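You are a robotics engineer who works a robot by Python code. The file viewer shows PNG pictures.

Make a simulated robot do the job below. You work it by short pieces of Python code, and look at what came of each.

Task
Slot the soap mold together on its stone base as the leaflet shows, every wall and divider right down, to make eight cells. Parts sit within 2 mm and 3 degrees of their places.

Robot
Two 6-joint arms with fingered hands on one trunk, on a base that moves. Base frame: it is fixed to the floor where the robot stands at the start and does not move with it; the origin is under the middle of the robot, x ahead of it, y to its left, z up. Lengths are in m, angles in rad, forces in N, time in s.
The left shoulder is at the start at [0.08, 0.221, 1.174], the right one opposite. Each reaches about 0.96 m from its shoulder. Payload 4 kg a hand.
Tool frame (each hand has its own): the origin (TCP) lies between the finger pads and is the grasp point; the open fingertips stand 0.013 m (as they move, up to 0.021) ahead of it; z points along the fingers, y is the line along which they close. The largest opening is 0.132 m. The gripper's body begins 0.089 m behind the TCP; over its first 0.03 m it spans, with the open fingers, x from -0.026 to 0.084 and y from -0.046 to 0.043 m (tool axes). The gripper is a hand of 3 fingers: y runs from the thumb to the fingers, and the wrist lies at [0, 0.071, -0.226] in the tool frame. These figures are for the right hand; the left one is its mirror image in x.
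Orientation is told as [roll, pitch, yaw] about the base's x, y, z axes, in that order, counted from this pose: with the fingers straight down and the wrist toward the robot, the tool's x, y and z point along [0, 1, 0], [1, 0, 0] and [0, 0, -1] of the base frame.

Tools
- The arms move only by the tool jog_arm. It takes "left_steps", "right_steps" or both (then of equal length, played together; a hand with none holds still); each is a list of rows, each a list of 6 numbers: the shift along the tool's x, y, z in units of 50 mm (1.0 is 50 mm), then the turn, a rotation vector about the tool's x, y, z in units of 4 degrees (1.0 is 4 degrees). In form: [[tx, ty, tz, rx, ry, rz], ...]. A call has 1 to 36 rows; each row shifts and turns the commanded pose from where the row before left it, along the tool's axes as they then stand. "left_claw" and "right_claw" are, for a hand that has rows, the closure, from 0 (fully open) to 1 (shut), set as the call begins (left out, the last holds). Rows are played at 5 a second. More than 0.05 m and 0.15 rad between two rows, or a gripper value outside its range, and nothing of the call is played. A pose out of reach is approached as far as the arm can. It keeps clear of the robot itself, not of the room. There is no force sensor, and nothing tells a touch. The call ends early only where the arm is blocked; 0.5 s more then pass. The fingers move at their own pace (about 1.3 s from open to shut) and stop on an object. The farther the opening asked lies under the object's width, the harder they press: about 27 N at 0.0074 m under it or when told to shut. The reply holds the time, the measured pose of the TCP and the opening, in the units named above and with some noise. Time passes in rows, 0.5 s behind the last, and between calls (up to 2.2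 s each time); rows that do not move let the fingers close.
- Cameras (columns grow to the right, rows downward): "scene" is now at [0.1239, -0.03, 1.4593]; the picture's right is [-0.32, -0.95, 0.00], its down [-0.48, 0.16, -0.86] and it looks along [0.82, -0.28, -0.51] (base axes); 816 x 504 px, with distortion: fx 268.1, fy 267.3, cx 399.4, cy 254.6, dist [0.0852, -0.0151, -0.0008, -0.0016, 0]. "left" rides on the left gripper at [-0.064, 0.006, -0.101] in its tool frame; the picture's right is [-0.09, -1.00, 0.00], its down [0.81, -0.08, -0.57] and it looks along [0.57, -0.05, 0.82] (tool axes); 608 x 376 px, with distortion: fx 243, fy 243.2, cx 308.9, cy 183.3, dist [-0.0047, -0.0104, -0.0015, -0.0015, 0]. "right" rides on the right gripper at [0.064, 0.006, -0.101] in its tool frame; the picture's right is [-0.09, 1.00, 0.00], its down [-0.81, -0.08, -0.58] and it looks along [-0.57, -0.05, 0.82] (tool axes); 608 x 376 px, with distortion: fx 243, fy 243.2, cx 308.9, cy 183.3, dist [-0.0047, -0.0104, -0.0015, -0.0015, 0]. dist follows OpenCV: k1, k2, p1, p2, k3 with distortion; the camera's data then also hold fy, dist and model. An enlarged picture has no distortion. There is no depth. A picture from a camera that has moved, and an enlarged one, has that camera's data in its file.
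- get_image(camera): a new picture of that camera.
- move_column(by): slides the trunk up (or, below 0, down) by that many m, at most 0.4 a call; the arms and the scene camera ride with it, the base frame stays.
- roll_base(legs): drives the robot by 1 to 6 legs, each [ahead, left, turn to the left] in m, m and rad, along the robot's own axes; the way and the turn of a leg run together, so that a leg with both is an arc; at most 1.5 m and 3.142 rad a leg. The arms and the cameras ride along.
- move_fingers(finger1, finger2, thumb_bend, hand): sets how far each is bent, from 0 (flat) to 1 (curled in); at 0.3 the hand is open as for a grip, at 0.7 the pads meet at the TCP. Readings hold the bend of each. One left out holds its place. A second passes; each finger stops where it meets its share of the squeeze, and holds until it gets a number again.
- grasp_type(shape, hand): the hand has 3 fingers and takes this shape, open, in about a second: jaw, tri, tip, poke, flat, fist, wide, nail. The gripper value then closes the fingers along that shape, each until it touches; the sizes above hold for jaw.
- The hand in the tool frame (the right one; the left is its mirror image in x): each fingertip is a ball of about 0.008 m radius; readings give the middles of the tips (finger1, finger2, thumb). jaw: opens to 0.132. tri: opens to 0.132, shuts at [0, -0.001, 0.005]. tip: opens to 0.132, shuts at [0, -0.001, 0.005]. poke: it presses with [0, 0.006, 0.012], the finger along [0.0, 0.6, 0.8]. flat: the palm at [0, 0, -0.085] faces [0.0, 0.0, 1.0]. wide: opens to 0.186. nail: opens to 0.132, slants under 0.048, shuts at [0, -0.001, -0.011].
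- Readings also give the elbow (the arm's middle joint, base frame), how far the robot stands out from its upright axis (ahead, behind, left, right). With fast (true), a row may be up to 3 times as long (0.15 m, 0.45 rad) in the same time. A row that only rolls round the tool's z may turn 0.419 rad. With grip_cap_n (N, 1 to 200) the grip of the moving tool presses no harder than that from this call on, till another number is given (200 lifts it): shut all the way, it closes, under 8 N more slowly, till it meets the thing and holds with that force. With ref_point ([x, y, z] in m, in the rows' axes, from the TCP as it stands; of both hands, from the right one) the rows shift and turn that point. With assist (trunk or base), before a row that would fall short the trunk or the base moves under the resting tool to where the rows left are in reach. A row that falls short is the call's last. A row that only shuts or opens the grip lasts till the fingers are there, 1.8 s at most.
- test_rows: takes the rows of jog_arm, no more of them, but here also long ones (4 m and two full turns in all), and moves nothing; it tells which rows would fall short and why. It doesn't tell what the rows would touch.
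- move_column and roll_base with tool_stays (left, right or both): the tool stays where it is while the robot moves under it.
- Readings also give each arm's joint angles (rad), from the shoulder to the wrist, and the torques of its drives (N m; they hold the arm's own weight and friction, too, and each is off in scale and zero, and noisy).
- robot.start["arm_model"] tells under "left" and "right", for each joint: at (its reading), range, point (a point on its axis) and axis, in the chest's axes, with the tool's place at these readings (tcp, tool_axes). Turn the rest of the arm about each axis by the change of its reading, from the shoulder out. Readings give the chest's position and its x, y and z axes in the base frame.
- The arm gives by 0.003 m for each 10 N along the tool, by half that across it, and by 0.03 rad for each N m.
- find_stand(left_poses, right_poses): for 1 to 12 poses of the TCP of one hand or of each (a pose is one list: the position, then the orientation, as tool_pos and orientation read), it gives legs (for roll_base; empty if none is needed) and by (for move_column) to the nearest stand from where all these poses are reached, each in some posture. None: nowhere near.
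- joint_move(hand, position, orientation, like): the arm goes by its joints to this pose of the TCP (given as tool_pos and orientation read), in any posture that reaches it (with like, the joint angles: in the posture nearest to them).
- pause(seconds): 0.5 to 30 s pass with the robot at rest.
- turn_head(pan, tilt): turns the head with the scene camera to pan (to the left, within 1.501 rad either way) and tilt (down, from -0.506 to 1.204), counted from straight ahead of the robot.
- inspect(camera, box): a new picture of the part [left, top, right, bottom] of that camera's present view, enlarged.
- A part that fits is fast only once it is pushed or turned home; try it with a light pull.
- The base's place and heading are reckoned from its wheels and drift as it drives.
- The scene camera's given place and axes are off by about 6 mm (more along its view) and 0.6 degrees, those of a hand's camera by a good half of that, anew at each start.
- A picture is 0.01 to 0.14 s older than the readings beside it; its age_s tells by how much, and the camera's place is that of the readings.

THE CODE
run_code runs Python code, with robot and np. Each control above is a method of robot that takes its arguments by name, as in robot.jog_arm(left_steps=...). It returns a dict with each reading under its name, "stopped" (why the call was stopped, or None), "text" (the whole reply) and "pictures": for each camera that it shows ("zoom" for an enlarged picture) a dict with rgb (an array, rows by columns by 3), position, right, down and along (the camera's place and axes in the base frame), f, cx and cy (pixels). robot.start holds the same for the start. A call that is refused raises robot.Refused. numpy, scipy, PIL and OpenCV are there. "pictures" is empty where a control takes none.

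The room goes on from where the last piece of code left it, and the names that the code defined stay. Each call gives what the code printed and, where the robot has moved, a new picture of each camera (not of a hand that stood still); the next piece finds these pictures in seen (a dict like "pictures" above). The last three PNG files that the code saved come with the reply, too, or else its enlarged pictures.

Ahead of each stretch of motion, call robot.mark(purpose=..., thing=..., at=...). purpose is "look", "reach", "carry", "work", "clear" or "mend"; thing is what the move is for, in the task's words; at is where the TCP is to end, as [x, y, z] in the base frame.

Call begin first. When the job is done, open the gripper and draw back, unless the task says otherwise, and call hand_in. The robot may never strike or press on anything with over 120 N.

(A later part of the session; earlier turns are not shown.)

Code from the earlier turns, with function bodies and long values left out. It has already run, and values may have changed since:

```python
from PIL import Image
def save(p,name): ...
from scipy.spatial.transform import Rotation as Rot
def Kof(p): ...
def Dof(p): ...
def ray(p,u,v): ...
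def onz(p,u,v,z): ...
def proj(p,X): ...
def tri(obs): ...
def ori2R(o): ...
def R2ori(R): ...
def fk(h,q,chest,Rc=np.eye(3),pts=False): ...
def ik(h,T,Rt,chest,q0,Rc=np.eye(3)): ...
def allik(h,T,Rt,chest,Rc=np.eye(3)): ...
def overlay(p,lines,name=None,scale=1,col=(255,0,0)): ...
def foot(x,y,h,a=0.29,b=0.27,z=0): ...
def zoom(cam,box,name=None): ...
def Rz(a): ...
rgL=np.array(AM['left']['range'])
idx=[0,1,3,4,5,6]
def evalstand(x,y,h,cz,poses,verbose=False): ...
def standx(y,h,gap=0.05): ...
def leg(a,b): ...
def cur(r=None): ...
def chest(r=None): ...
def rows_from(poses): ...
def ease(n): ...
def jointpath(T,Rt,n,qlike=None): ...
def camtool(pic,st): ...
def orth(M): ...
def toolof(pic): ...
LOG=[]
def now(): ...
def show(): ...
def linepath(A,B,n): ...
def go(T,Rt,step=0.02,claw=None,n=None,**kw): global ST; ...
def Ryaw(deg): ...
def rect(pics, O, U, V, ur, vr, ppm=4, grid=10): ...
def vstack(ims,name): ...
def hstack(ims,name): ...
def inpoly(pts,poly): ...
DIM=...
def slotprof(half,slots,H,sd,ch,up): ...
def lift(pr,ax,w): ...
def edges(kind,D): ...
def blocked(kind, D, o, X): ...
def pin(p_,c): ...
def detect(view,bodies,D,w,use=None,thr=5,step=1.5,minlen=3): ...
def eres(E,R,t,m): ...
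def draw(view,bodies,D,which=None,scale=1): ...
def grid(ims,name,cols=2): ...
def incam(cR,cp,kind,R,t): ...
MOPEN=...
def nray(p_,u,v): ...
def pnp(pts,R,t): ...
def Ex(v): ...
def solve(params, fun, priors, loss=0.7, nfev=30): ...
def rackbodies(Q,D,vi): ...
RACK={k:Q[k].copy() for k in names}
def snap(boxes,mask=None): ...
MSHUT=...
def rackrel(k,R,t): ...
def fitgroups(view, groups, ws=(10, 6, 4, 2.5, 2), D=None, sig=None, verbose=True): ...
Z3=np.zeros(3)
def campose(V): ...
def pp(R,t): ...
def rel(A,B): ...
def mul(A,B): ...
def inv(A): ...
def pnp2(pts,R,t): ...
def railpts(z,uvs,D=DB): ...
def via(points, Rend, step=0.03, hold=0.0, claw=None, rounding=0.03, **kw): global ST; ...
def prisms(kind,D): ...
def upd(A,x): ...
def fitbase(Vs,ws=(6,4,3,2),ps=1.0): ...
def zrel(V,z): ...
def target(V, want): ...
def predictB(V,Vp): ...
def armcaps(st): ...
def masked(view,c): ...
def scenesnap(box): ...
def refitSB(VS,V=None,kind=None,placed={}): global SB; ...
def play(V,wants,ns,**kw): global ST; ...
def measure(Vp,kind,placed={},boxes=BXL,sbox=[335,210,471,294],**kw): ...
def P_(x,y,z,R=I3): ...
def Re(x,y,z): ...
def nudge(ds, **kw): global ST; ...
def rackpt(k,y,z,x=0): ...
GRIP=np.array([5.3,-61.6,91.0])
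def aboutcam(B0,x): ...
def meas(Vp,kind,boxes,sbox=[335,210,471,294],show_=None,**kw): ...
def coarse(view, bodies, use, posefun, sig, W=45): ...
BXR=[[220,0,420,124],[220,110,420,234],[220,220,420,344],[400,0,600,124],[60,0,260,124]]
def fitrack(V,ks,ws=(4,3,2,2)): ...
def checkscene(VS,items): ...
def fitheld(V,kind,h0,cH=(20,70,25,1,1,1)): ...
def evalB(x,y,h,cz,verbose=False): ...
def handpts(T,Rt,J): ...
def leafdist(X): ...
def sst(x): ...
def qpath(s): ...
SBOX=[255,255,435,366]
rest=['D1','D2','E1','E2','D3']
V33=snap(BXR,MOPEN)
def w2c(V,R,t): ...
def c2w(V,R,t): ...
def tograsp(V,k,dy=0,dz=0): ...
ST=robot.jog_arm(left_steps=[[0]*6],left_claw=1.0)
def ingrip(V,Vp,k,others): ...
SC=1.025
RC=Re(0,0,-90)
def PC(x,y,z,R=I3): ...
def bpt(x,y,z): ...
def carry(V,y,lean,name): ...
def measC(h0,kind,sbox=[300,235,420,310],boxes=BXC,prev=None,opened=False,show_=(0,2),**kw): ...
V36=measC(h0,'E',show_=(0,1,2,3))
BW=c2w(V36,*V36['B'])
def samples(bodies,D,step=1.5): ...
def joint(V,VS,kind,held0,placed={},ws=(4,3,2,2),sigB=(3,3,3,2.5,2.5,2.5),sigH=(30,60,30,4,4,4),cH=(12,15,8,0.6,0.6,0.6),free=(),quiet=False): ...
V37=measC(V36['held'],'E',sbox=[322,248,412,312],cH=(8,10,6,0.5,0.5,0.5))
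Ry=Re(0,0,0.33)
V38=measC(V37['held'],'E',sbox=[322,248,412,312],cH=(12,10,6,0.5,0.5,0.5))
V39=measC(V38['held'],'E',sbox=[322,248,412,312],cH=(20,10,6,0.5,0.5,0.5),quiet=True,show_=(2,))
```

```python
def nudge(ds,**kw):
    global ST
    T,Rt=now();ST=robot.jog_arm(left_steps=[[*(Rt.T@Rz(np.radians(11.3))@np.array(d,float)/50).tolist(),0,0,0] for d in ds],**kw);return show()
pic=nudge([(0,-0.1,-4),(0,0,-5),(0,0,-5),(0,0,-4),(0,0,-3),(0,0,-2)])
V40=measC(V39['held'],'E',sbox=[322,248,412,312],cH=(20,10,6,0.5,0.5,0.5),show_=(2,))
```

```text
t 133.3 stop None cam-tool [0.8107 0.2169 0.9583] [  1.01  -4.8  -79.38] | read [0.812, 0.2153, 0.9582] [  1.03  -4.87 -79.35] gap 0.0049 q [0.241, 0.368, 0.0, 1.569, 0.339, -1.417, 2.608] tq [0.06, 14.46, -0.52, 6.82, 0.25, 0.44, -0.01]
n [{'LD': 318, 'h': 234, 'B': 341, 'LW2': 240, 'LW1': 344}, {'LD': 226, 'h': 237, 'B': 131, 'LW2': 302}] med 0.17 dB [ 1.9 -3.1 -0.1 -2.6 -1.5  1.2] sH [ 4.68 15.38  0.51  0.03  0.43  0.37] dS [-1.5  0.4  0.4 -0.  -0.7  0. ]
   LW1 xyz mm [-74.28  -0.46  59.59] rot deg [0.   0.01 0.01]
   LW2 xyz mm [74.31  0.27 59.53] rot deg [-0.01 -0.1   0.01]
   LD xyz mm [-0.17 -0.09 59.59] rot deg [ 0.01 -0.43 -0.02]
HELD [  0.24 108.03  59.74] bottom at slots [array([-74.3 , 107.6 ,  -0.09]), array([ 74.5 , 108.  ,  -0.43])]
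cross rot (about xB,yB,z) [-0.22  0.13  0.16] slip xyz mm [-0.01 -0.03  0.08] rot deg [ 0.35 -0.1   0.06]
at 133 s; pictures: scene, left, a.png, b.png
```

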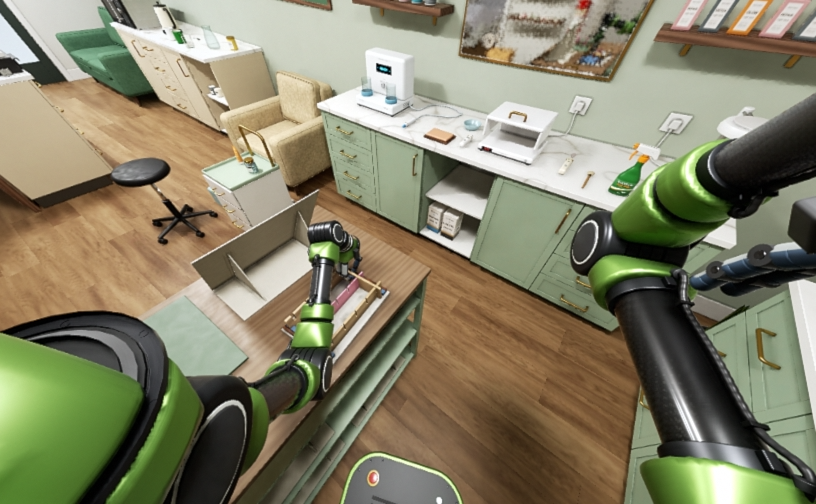

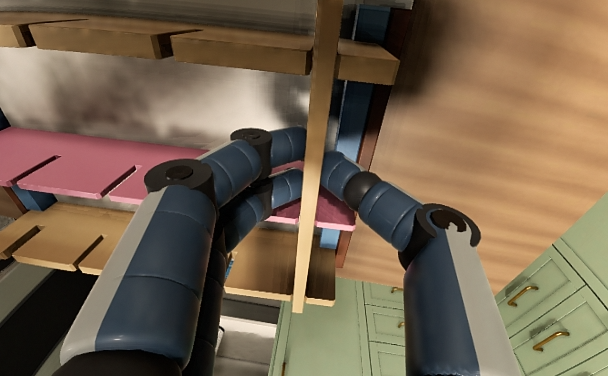

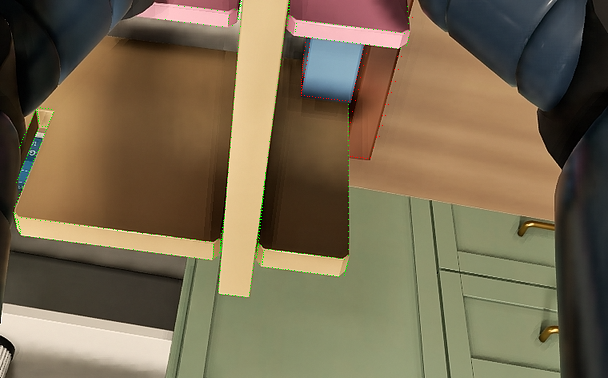

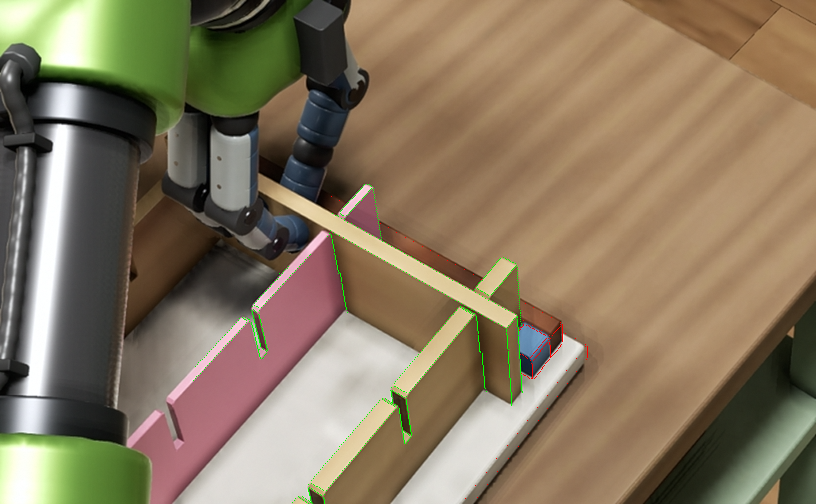

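```python
PL={'LW1':P_(-74.3,-0.5,59.6),'LW2':P_(74.3,0.3,59.6),'LD':P_(-0.2,0,59.6,Re(0,-0.3,0)),'E1':PC(0.1,108,59.7,Re(0,0,0.2))}
DY=-30
def release_and_reach(done,k,name,claw):
    global ST
    robot.mark(purpose='clear',thing=done,at=(now()[0]+[0,0,0.06]).tolist())
    ST=robot.jog_arm(left_steps=[[0]*6],left_claw=claw);show()
    T,Rt=now();Vv=dict(V33);T2,R2=tograsp(V33,k,DY,33)
    pts=[T-Rt[:,2]*0.075,np.array([0.80,-0.25,1.05]),T2+[0.01,0.01,0.045],T2]
    txt,ps=via(pts,R2,hold=0.06,step=0.036,test=True);print(txt.split('\n')[0],len(ps));assert txt.startswith('every row')
    ch,Rc=chest();q=np.array(ST['left_joint angles']);mg=[];ld=[]
    for T_,R_ in ps:
        q,e=ik('left',T_,R_,ch,q,Rc);mg.append(np.minimum(q-rgL[:,0],rgL[:,1]-q)[idx].min());ld.append(leafdist(handpts(*fk('left',q,ch,Rc,True))))
    print('margin',min(mg),'leaf',min(ld));assert min(ld)>0.06
    robot.mark(purpose='reach',thing=name,at=(T2-[0,0,0.034]).tolist())
    via(pts,R2,hold=0.06,step=0.036)
    V=snap(BXR,MOPEN);b=fitrack(V,rest);VS=scenesnap(SBOX);checkscene(VS,PL)
    grid(draw(V,b,DIM,[0,2]),'a.png');save(VS['full'],'b.png');return V
rest=['D1','D2','E2','D3']
V41=release_and_reach('first end wall','E2','second end wall',0.81)
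```

```text
t 134.5 stop None cam-tool [0.8095 0.2165 0.9553] [  0.92  -4.81 -79.32] | read [0.8116, 0.2161, 0.9561] [  1.03  -4.87 -79.35] gap 0.0245 q [0.241, 0.367, 0.0, 1.566, 0.339, -1.412, 2.606] tq [0.12, 15.85, -0.5, 7.63, 0.19, 0.36, 0.02]
every row is in reach 26
margin 0.18145522853608176 leaf 0.1040854122651664
t 140.7 stop None cam-tool [ 0.5429 -0.4567  0.9824] [ 0.01 -0.37  6.88] | read [0.5426, -0.457, 0.9824] [ 0.06 -0.29  6.99] gap 0.0245 q [1.468, 0.674, 0.0, 1.126, 0.213, -1.133, 2.819] tq [0.49, 20.45, -0.33, 8.33, 0.18, 0.37, -0.03]
fit n {'E2': 480, 'D2': 168, 'D1': 3, 'D3': 416} med 0.33 {'rack': array([1.23, 1.07, 0.34, 0.05, 0.1 , 0.26])}
rack world xyz mm [ 792.84 -393.59  956.45] rot deg [ 0.38 -0.01  6.9 ] cam in rack [-243.91  -93.2   123.94]
base vs first xyz mm [ 0.26 -0.58  0.28] rot deg [ 0.01  0.   -0.01]
LW1 xyz mm [-74.33  -0.61  59.2 ] rot deg [-0.01  0.1   0.03]
LW2 xyz mm [74.45  0.13 58.89] rot deg [ 0.07  0.15 -0.08]
LD xyz mm [-0.12 -0.32 58.99] rot deg [ 0.04 -0.13 -0.09]
E1 xyz mm [ -0.03 108.2   58.52] rot deg [ -0.09  -0.08 -89.73]
at 141 s; pictures: scene, left, a.png, b.png
```

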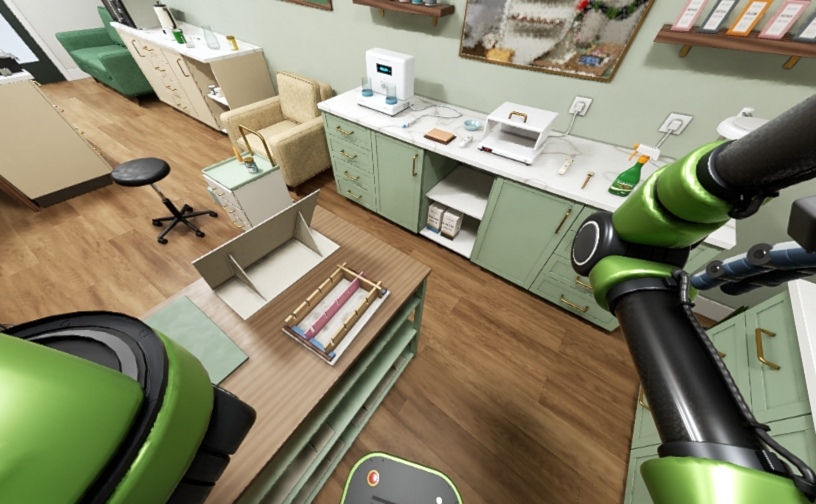

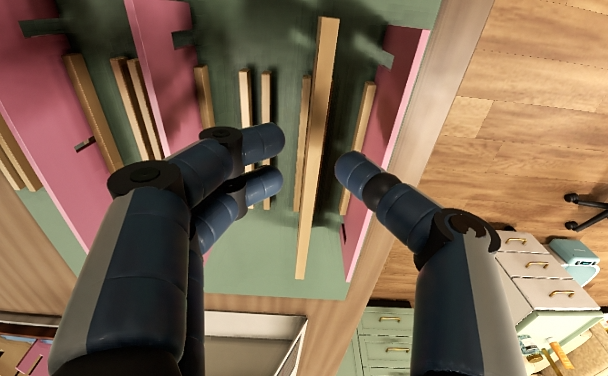

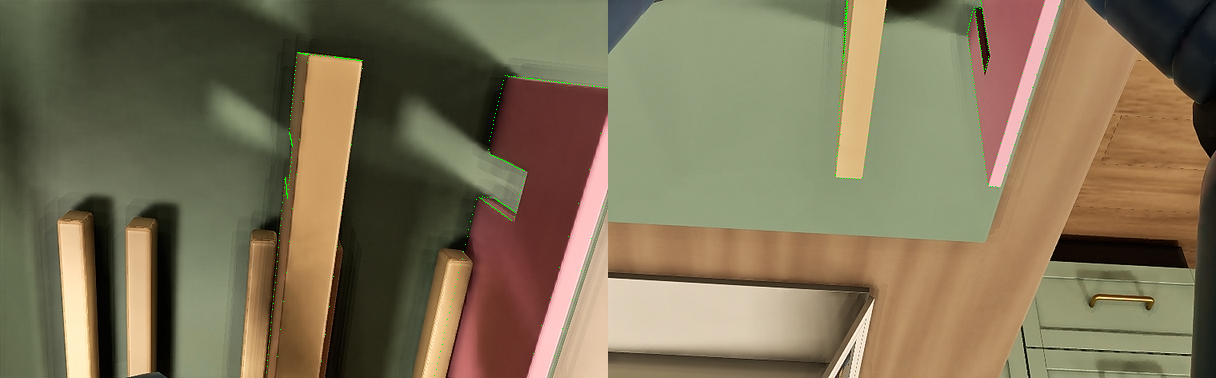

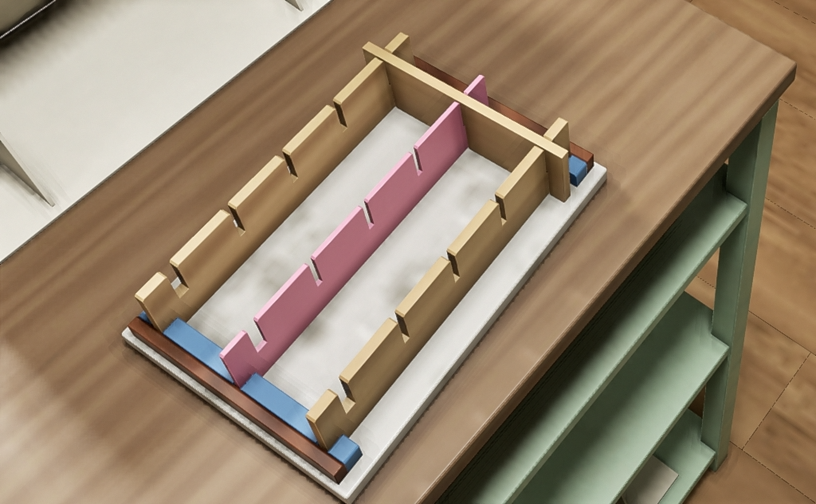

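```python
def carry(V,y,pred,name,z=133):
    T,Rt=now();Vv=dict(V);Vv['B']=w2c(V,*BW);Vv['held']=mul(V['held'],(pred,Z3))
    # BW is kept in the camera's view at placing; turn the held pose there by the tool alone
    T2,R2=target(Vv,PC(0,y,z,Re(0,0,0.3)));print(T2,np.degrees(R2ori(R2)))
    mid=np.array([0.80,-0.30,1.045]);pts=[T+[0,0,0.09],mid,T2+[0.003,-0.02,0.018],T2]
    txt,ps=via(pts,R2,hold=0.1,step=0.028,rounding=0.035,test=True);print(txt.split('\n')[0],len(ps))
    assert txt.startswith('every row')
    ch,Rc=chest();q=np.array(ST['left_joint angles']);mg=[];ld=[]
    for T_,R_ in ps:
        q,e=ik('left',T_,R_,ch,q,Rc);mg.append(np.minimum(q-rgL[:,0],rgL[:,1]-q)[idx].min());ld.append(leafdist(handpts(*fk('left',q,ch,Rc,True))))
    print('margin',min(mg),'leaf',min(ld));assert min(ld)>0.06 and min(mg)>0.04
    robot.mark(purpose='carry',thing=name,at=(T2-[0,0,(z-60)/1000*SC]).tolist())
    return via(pts,R2,hold=0.1,step=0.028,rounding=0.035),Vv['held']
def grasp(V,k):
    global ST
    T2,R2=tograsp(V,k,DY);go(T2,R2,step=0.012)
    Va=snap(BXR,MOPEN);fitrack(Va,rest);c=inv(Va['rack'])[1]*1000-GRIP-[RACK[k][0],DY,0];print('grip error',c.round(1));assert np.abs(c).max()<4
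    ST=robot.jog_arm(left_steps=[[0]*6],left_claw=1.0);show();print(ST['left_fingertips'])
    Vb=snap(BXR,MSHUT);b=ingrip(Vb,Va,k,[n for n in rest if n!=k]);grid(draw(Vb,b,DIM,[0,2]),'c.png');return Vb
V42=grasp(V41,'E2')
pic,h0=carry(V42,-108,Re(-0.8,5,0),'second end wall')
SBN=[265,295,365,366]
BXC2=[[210,0,410,124],[220,110,420,234],[220,215,420,339],[400,0,608,130],[400,95,608,225]]
V43=measC(h0,'E',sbox=SBN,boxes=BXC2,show_=(0,2))
```

```text
t 141.7 stop None cam-tool [ 0.5384 -0.4551  0.9485] [0.03 0.35 6.91] | read [0.537, -0.4546, 0.949] [0.06 0.46 7.05] gap 0.0245 q [1.464, 0.672, 0.0, 1.03, 0.227, -1.028, 2.798] tq [-0.15, 20.55, -0.43, 8.23, 0.1, 0.34, 0.07]
fit n {'E2': 409, 'D2': 89, 'D3': 310} med 0.31 {'rack': array([1.24, 0.92, 0.35, 0.04, 0.12, 0.22])}
rack world xyz mm [ 792.93 -393.25  956.14] rot deg [0.13 0.13 6.96] cam in rack [-247.24  -91.78   90.06]
grip error [ 0.3 -0.2 -0.9]
t 143.1 stop None cam-tool [ 0.5386 -0.4546  0.9485] [0.03 0.32 6.92] | read [0.5373, -0.4542, 0.9491] [0.11 0.29 6.99] gap 0.0042 q [1.464, 0.67, 0.0, 1.031, 0.225, -1.03, 2.798] tq [-0.08, 21.08, -0.51, 8.35, 0.13, 0.61, 0.01]
[[-0.0124, 0.0092, 0.0049], [0.0122, 0.009, 0.005], [-0.0003, -0.0105, 0.0038]]
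fit n {'D2': 92, 'h': 331, 'D3': 304} med 0.29 {'held': array([5.6 , 1.3 , 0.57, 0.05, 0.19, 0.51]), 'rack': array([1.32, 1.76, 0.53, 0.09, 0.16, 0.39])}
held rel rack xyz mm [-252.46    0.75   -0.46] rot deg [0.13 0.76 0.15]
[0.8511 0.0022 1.032 ] [  0.9167  -5.4533 -78.8015]
every row is in reach 26
margin 0.10213989461548101 leaf 0.12697265269982058
t 149.1 stop None cam-tool [0.8489 0.0039 1.0335] [  0.67  -5.43 -78.68] | read [0.8493, 0.0026, 1.0336] [  0.8   -5.39 -78.55] gap 0.0046 q [0.586, 0.072, 0.0, 2.225, 0.497, -1.864, 2.487] tq [0.11, 9.01, -0.5, 6.83, 0.28, 0.34, 0.04]
n [{'LD': 457, 'h': 332, 'B': 200, 'E1': 88, 'LW2': 269, 'LW1': 508}, {'LD': 407, 'h': 382, 'B': 466, 'LW2': 562, 'LW1': 194}] med 0.17 dB [-0.2  0.7 -1.  -0.6 -0.4  0.4] sH [1.67 2.53 0.46 0.03 0.06 0.23] dS [-0.9  0.4 -0.2 -0.  -1.1  0. ]
   LW1 xyz mm [-74.43  -0.39  59.6 ] rot deg [ 0.   -0.07  0.02]
   LW2 xyz mm [74.35  0.39 59.59] rot deg [ 0.    0.   -0.01]
   LD xyz mm [-0.18 -0.   59.59] rot deg [ 0.01 -0.37 -0.07]
   E1 xyz mm [  0.24 107.87  59.73] rot deg [  0.01  -0.17 -89.82]
HELD [  -1.73 -104.17  134.04] bottom at slots [array([ -77.29, -107.71,   75.62]), array([  71.41, -103.43,   72.52])]
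cross rot (about xB,yB,z) [-1.3   1.19  1.65] slip xyz mm [-1.17 -0.62  0.02] rot deg [-0.98 -1.34  1.21]
at 149 s; pictures: scene, left, c.png, a.png, b.png
```

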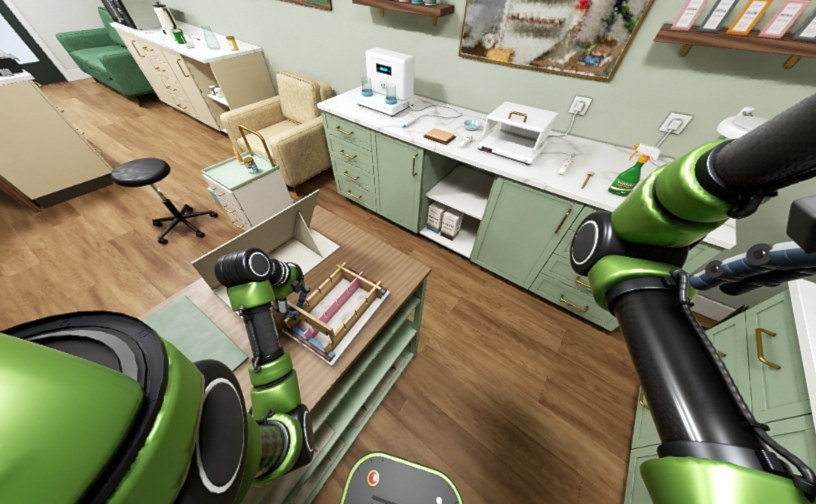

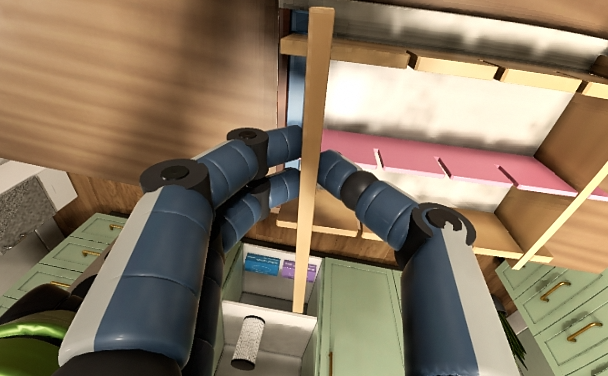

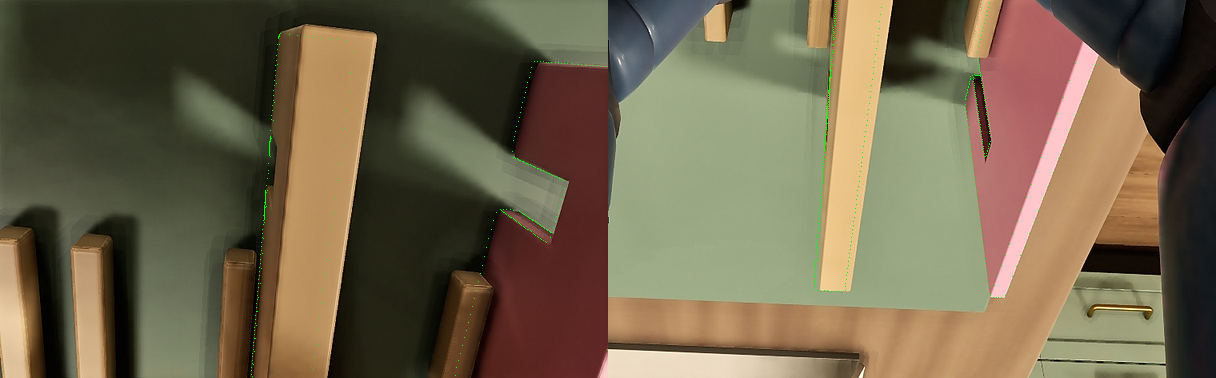

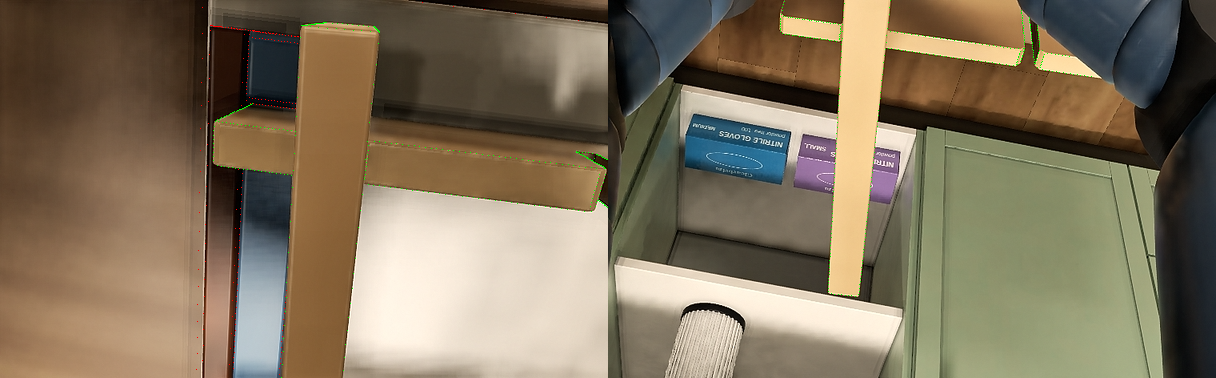

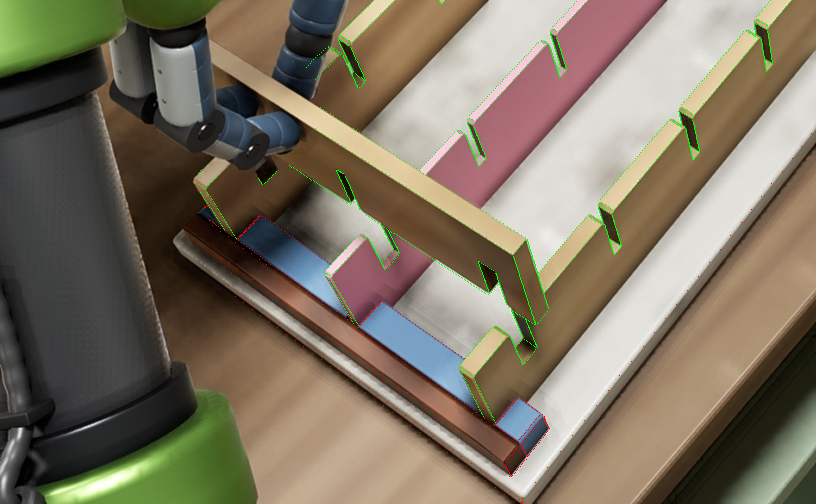

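```python
Ry=Re(0,0,0.3)
pic=play(V43,[PC(-0.1,-108.05,128,Ry),PC(-0.1,-108.05,123,Ry)],[3,2])
V44=measC(V43['held'],'E',sbox=SBN,boxes=BXC2,cH=(8,10,6,0.5,0.5,0.5),quiet=True,show_=(0,))
```

```text
t 150.7 stop None cam-tool [0.8512 0.0003 1.0211] [  2.14  -4.2  -79.99] | read [0.8516, 0.0001, 1.02] [  2.06  -4.13 -79.93] gap 0.0046 q [0.614, 0.045, 0.0, 2.206, 0.543, -1.84, 2.454] tq [0.41, 8.84, -0.45, 7.32, 0.4, 0.4, 0.02]
n [{'LD': 426, 'h': 332, 'B': 214, 'E1': 58, 'LW2': 220, 'LW1': 445}, {'LD': 383, 'h': 376, 'B': 487, 'LW2': 529, 'LW1': 133}] med 0.16 dB [-0.5 -0.2 -1.  -1.3 -1.2  0.7] sH [1.68 2.46 0.48 0.03 0.06 0.23] dS [-0.8  0.4 -0.2  0.  -1.1  0.1]
HELD [   0.17 -108.04  122.37] bottom at slots [array([ -73.97, -108.86,   62.05]), array([  74.83, -107.54,   62.69])]
cross rot (about xB,yB,z) [-0.16 -0.24  0.51] slip xyz mm [-0.04 -0.   -0.01] rot deg [-0.02 -0.05  0.04]
at 151 s; pictures: scene, left, a.png, b.png
```

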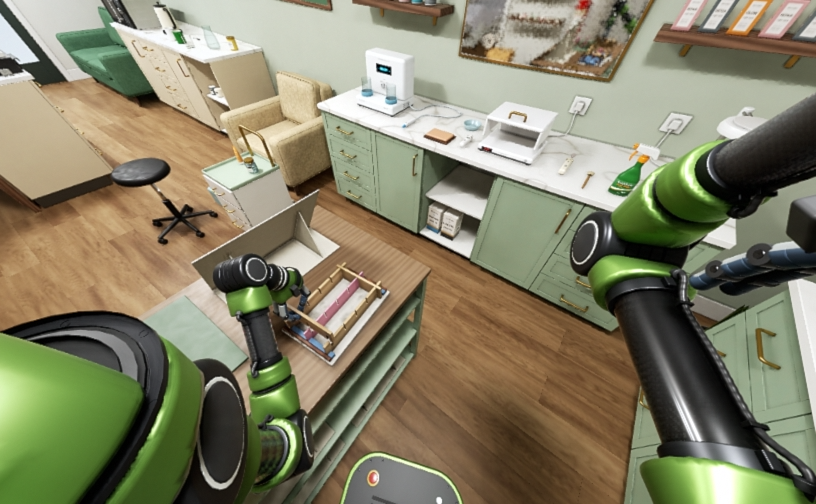

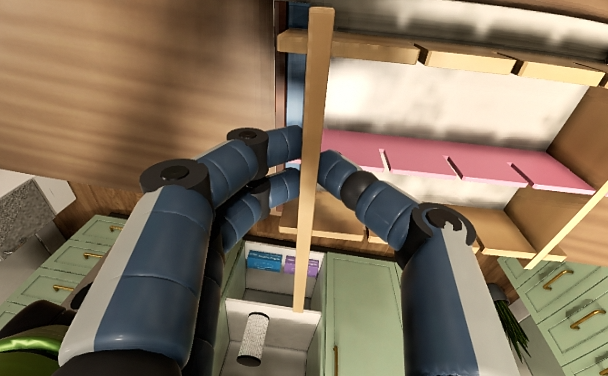

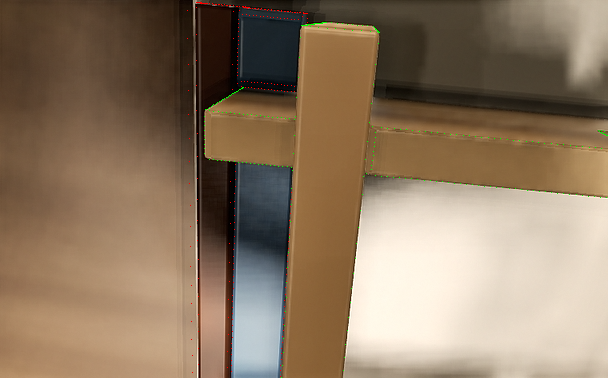

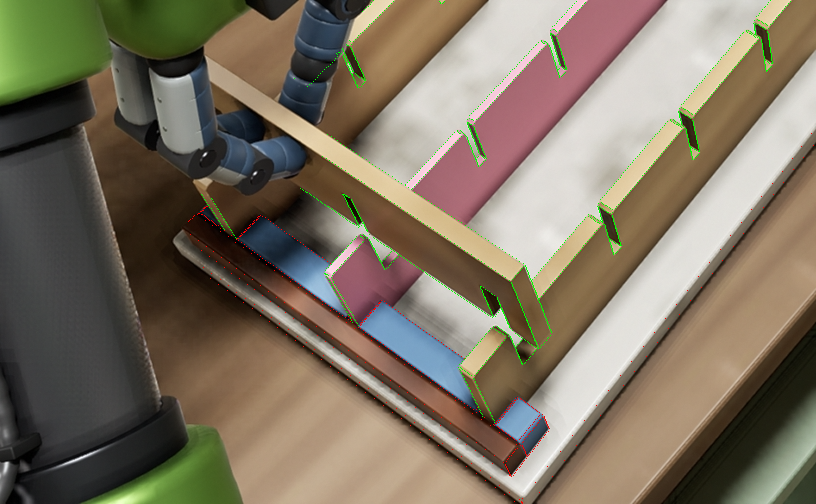

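```python
def state(V):
    HB=rel(V['B'],V['held']);return HB[1]*1000,Rot.from_matrix(HB[0]@RC.T).as_euler('xyz',degrees=True),1000*(HB[1]+HB[0]@np.array([0,0,-0.06])),1000*(HB[1]+HB[0]@np.array([0,0,-0.03]))
def seat(V,kind,y,name,**kw):
    kw=dict(kw,quiet=True,show_=(0,))
    play(V,[PC(-0.1,y,state(V)[0][2]-2,Ry),PC(-0.1,y,93.5,Ry)],[1,6])
    V=measC(V['held'],kind,cH=(14,10,6,0.5,0.5,0.5),**kw);t,e,bot,mid=state(V)
    dx=-0.1-bot[0];dy=y-mid[1];print('at lock',dx,dy,e)
    if abs(dx)>0.9 or abs(dy)>0.9 or abs(e[2]-0.3)>0.45 or abs(e[1])>0.9 or abs(t[2]-93.5)>2: print('STOP');return V
    robot.mark(purpose='work',thing=name,at=(now()[0]-[0,0,0.034]).tolist())
    nudge([(0.8*dx,0.8*dy,-1.2),(0,0,-2.3),(0,0,-2.5),(0,0,-3),(0,0,-3)]);z0=t[2]
    V=measC(V['held'],kind,cH=(22,10,6,0.5,0.5,0.5),**kw);t,e,bot,mid=state(V)
    if z0-t[2]<10.3 or abs(e[1])>1.0: print('STOP');return V
    d=(t[2]-59.6)*SC+1.0
    nudge([(0,0,-d*f) for f in (0.18,0.22,0.22,0.17,0.13,0.08)])
    return measC(V['held'],kind,cH=(22,10,6,0.5,0.5,0.5),**dict(kw,quiet=False))
V45=seat(V44,'E',-108.05,'second end wall',sbox=SBN,boxes=BXC2)
```

```text
t 152.5 stop None cam-tool [0.8504 0.0012 0.991 ] [  1.86  -3.85 -80.46] | read [0.8512, -0.0001, 0.9923] [  1.83  -3.67 -80.33] gap 0.0041 q [0.618, 0.0, 0.0, 2.159, 0.539, -1.759, 2.393] tq [0.33, 7.76, -0.38, 6.94, 0.33, 0.32, 0.02]
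n [{'LD': 334, 'h': 332, 'B': 308, 'E1': 19, 'LW2': 284, 'LW1': 373}, {'LD': 370, 'h': 310, 'B': 445, 'LW2': 507, 'LW1': 14}] med 0.17 dB [-0.7 -1.7 -0.7 -1.8  0.5 -0.3] sH [1.65 2.76 0.47 0.03 0.05 0.23] dS [-1.1  0.4 -0.2  0.1 -0.9  0. ]
HELD [  -0.13 -108.71   93.37] bottom at slots [array([ -74.8 , -108.6 ,   33.71]), array([  74.  , -109.1 ,   33.03])]
cross rot (about xB,yB,z) [-0.13  0.26 -0.19] slip xyz mm [-0.31  0.06 -0.27] rot deg [-0.15 -0.34 -0.18]
at lock 0.30250688662122827 0.7306164212856601 [-0.1295  0.2621 -0.1914]
STOP
at 152 s; pictures: scene, left, a.png, b.png
```

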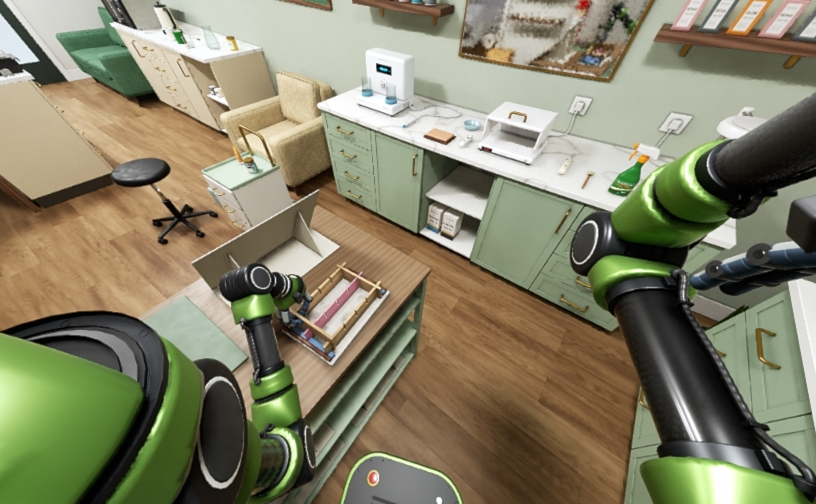

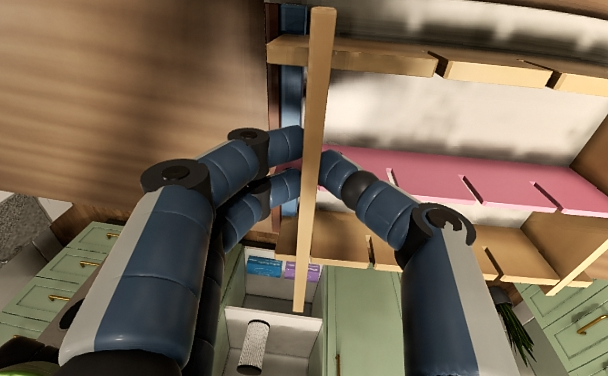

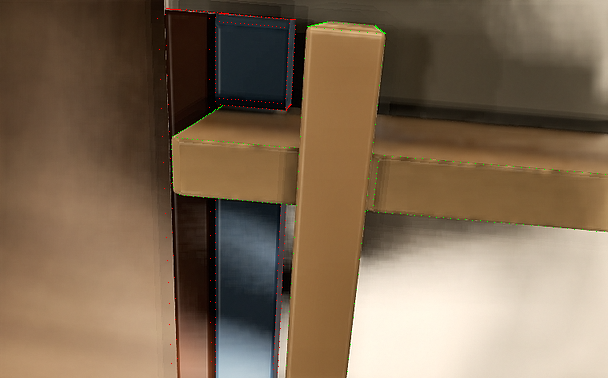

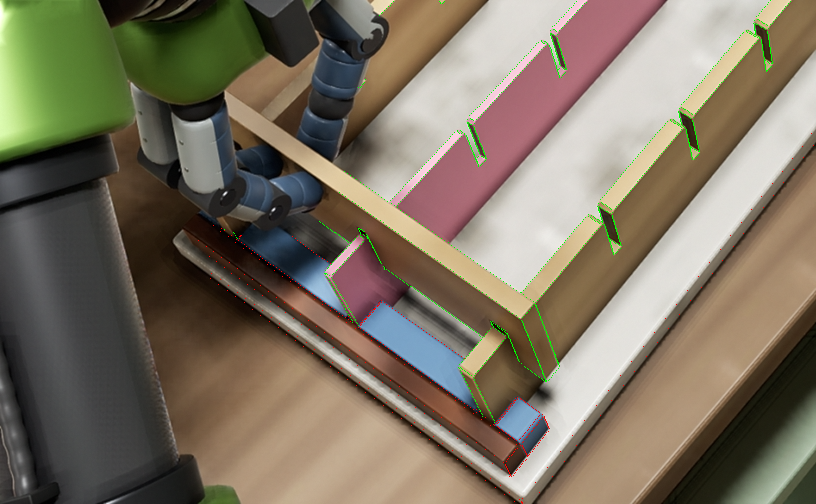

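```python
pic=play(V45,[PC(-0.05,-108.1,92.3,Re(-0.13,0.15,0.22))],[2])
V46=measC(V45['held'],'E',sbox=SBN,boxes=BXC2,cH=(8,10,6,0.5,0.5,0.5),quiet=True,show_=(0,))
def seat2(V,kind,y,name,**kw):
    kw=dict(kw,quiet=True,show_=(0,));t,e,bot,mid=state(V)
    dx=-0.1-bot[0];dy=y-mid[1];print('at lock',dx,dy,e)
    if abs(dx)>0.9 or abs(dy)>0.9 or abs(e[2]-0.3)>0.35 or abs(e[1])>0.9 or abs(t[2]-93)>2: print('STOP');return V
    robot.mark(purpose='work',thing=name,at=(now()[0]-[0,0,0.034]).tolist())
    nudge([(0.7*dx,0.7*dy,-1.0),(0,0,-2.3),(0,0,-2.7),(0,0,-3),(0,0,-3)]);z0=t[2]
    V=measC(V['held'],kind,cH=(22,10,6,0.5,0.5,0.5),**kw);t,e,bot,mid=state(V)
    if z0-t[2]<10.3 or abs(e[1])>1.0: print('STOP');return V
    d=(t[2]-59.6)*SC+1.0
    nudge([(0,0,-d*f) for f in (0.18,0.22,0.22,0.17,0.13,0.08)])
    return measC(V['held'],kind,cH=(22,10,6,0.5,0.5,0.5),**dict(kw,quiet=False))
V47=seat2(V46,'E',-108.05,'second end wall',sbox=SBN,boxes=BXC2)
```

```text
t 153.1 stop None cam-tool [0.85   0.001  0.9908] [  1.76  -3.92 -79.94] | read [0.8504, 0.0011, 0.9892] [  1.95  -3.78 -79.93] gap 0.0039 q [0.614, 0.0, 0.0, 2.154, 0.532, -1.751, 2.4] tq [0.43, 8.95, -0.37, 7.01, 0.35, 0.4, -0.01]
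n [{'LD': 304, 'h': 332, 'B': 300, 'E1': 19, 'LW2': 275, 'LW1': 392}, {'LD': 385, 'h': 323, 'B': 464, 'LW2': 520, 'LW1': 11}] med 0.16 dB [-1.1  0.5 -0.6 -2.  -1.   1.3] sH [1.64 2.77 0.47 0.03 0.05 0.22] dS [-1.3  0.5 -0.1  0.1 -0.8  0.2]
HELD [  -0.22 -106.02   91.81] bottom at slots [array([ -74.7 , -109.54,   32.01]), array([  74.08, -106.88,   31.7 ])]
cross rot (about xB,yB,z) [-2.09  0.12  1.03] slip xyz mm [-1.02 -0.04  0.09] rot deg [ 0.11 -1.92  0.7 ]
at lock 0.20968605048351643 -0.9363999321717245 [-2.0895  0.1224  1.0262]
STOP
at 153 s; pictures: scene, a.png, b.png
```

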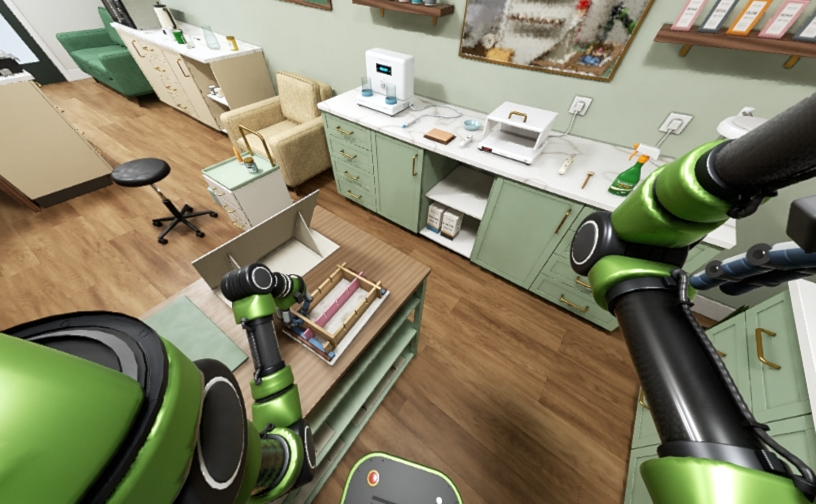

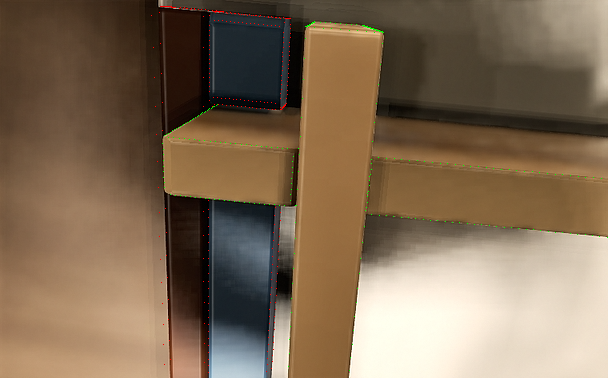

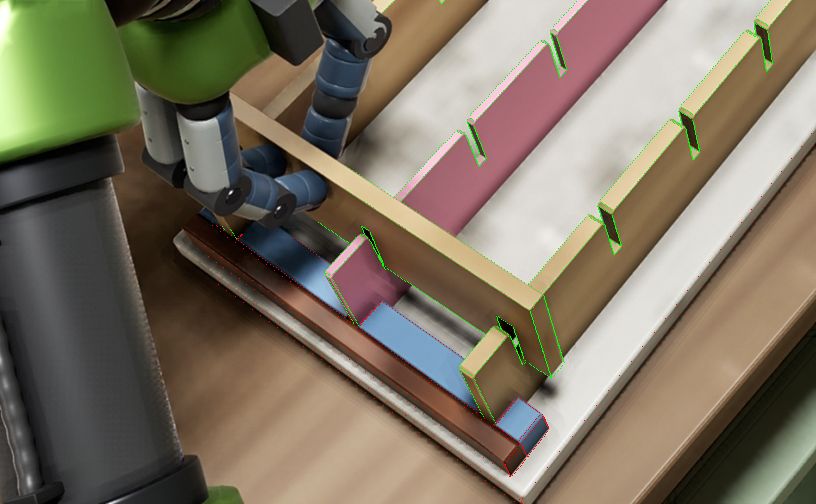

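```python
for pic_,st in LOG[-6:]: print(st['time_s'],st['left_fingertips'],st['left_bend'],st['left_finger_gap'])
grid([Image.fromarray(V['zooms'][1]['rgb']) for V in (V44,V45,V46)],'a.png',3)
save(zoom('scene',[268,295,336,345]),'b.png')
```

```text
141.7 [[-0.0127, 0.0194, 0.0051], [0.0116, 0.0199, 0.0063], [-0.0001, -0.0216, 0.0034]] [0.63, 0.62, 0.63] 0.0245
143.1 [[-0.0124, 0.0092, 0.0049], [0.0122, 0.009, 0.005], [-0.0003, -0.0105, 0.0038]] [0.69, 0.69, 0.68] 0.0042
149.1 [[-0.0124, 0.0092, 0.0049], [0.0124, 0.0083, 0.005], [0.0, -0.0097, 0.003]] [0.7, 0.7, 0.68] 0.0046
150.7 [[-0.0124, 0.0092, 0.0049], [0.0124, 0.0083, 0.005], [0.0, -0.0097, 0.003]] [0.7, 0.7, 0.68] 0.0046
152.5 [[-0.0124, 0.0092, 0.0049], [0.0124, 0.0083, 0.005], [0.0, -0.0097, 0.003]] [0.7, 0.7, 0.68] 0.0041
153.1 [[-0.0116, 0.0094, 0.0049], [0.0124, 0.0083, 0.005], [-0.0003, -0.0096, 0.0045]] [0.7, 0.7, 0.68] 0.0039
at 153 s; pictures: a.png, b.png
```

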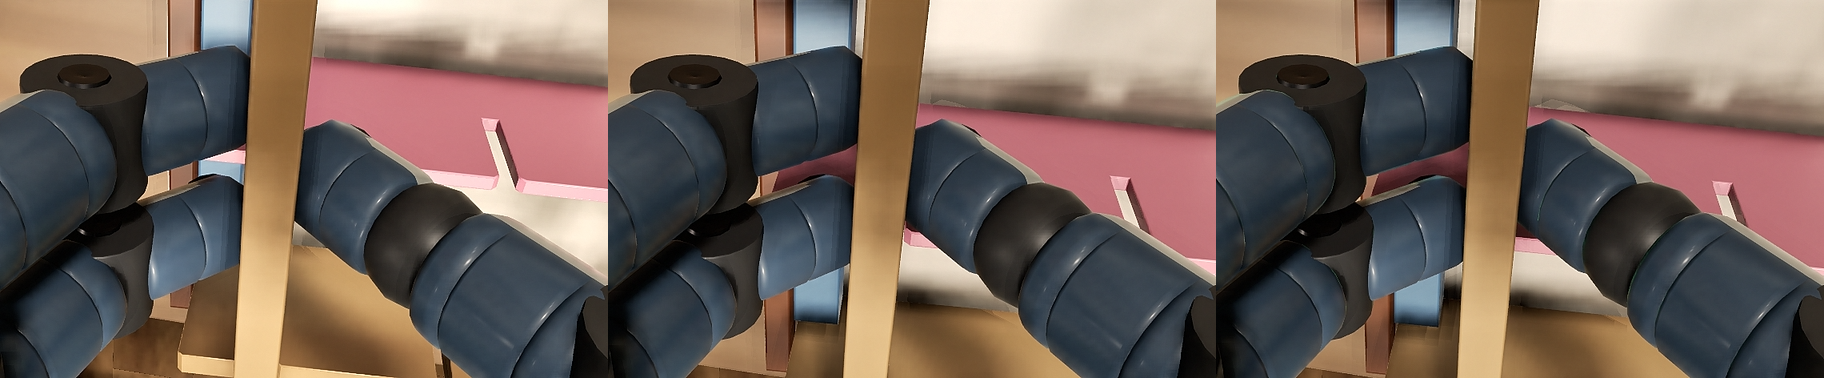

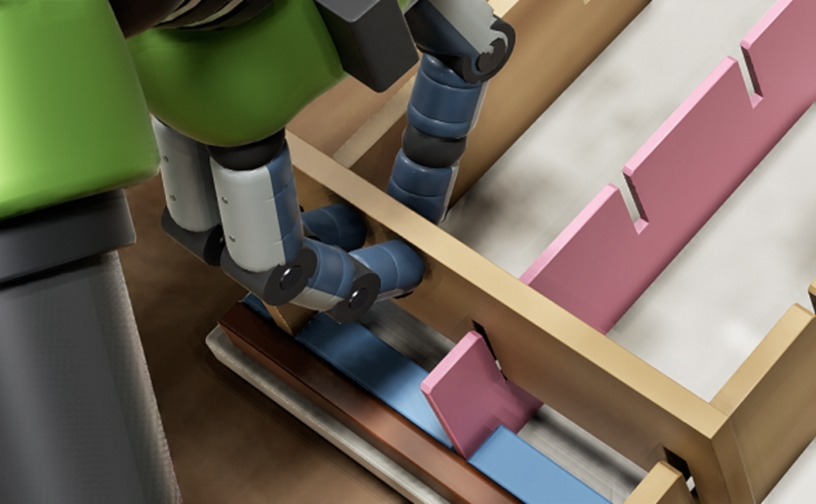

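```python
V47=measC(V46['held'],'E',sbox=SBN,boxes=BXC2,cH=(8,20,10,0.6,0.5,0.5),show_=(0,))
```

```text
n [{'LD': 304, 'h': 332, 'B': 301, 'E1': 19, 'LW2': 273, 'LW1': 391}, {'LD': 385, 'h': 322, 'B': 465, 'LW2': 520, 'LW1': 11}] med 0.16 dB [-1.1  0.5 -0.6 -2.  -1.   1.3] sH [1.64 2.77 0.47 0.03 0.05 0.22] dS [-1.3  0.5 -0.1  0.1 -0.8  0.2]
   LW1 xyz mm [-74.4   -0.32  59.6 ] rot deg [ 0.   -0.05  0.01]
   LW2 xyz mm [74.31  0.42 59.57] rot deg [ 0.01 -0.04 -0.02]
   LD xyz mm [-0.13  0.09 59.6 ] rot deg [ 0.01 -0.44 -0.04]
   E1 xyz mm [  0.27 107.92  59.7 ] rot deg [  0.    -0.08 -89.8 ]
HELD [  -0.22 -106.02   91.81] bottom at slots [array([ -74.7 , -109.55,   32.01]), array([  74.08, -106.88,   31.69])]
cross rot (about xB,yB,z) [-2.09  0.13  1.03] slip xyz mm [-0.  0.  0.] rot deg [ 0.   -0.01  0.  ]
at 153 s; pictures: a.png, b.png
```

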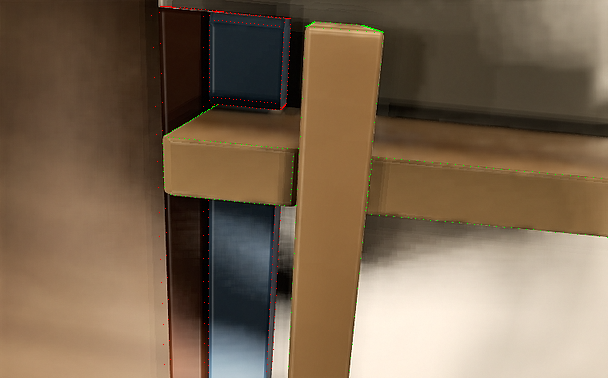

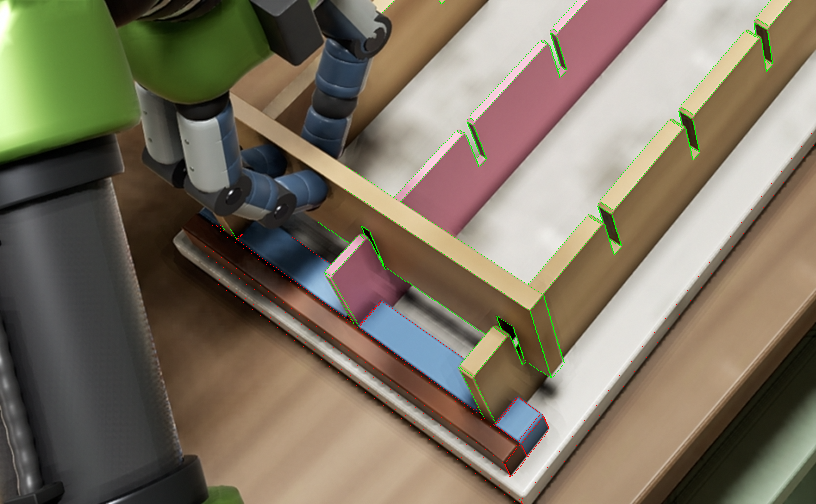

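```python
pic=play(V47,[PC(-0.05,-107.95,92.2,Re(-0.1,0.1,0.42))],[3])
V48=measC(V47['held'],'E',sbox=SBN,boxes=BXC2,cH=(8,20,10,0.6,0.5,0.5),quiet=True,show_=(0,))
V49=seat2(V48,'E',-108.0,'second end wall',sbox=SBN,boxes=BXC2)
```

```text
t 154.1 stop None cam-tool [0.8509 0.0008 0.9906] [  1.98  -2.05 -80.46] | read [0.8518, -0.0012, 0.9899] [  2.01  -2.01 -80.39] gap 0.0039 q [0.637, -0.012, 0.0, 2.164, 0.569, -1.737, 2.379] tq [0.47, 7.85, -0.47, 6.95, 0.41, 0.43, 0.04]
n [{'LD': 339, 'h': 332, 'B': 312, 'E1': 21, 'LW2': 257, 'LW1': 388}, {'LD': 388, 'h': 316, 'B': 470, 'LW2': 525, 'LW1': 19}] med 0.15 dB [-1.1 -2.8 -1.5 -1.3  0.2  0.8] sH [1.67 2.7  0.47 0.03 0.05 0.22] dS [-1.2  0.5 -0.2  0.1 -0.8  0.1]
HELD [  -0.36 -107.92   92.06] bottom at slots [array([ -74.7 , -109.38,   32.01]), array([  74.09, -107.58,   32.12])]
cross rot (about xB,yB,z) [-0.53 -0.04  0.69] slip xyz mm [-0.16 -0.01  0.02] rot deg [ 0.07 -0.3   0.12]
at lock 0.20875968623549743 0.1977813770379271 [-0.5336 -0.0401  0.6933]
STOP
at 154 s; pictures: scene, a.png, b.png
```

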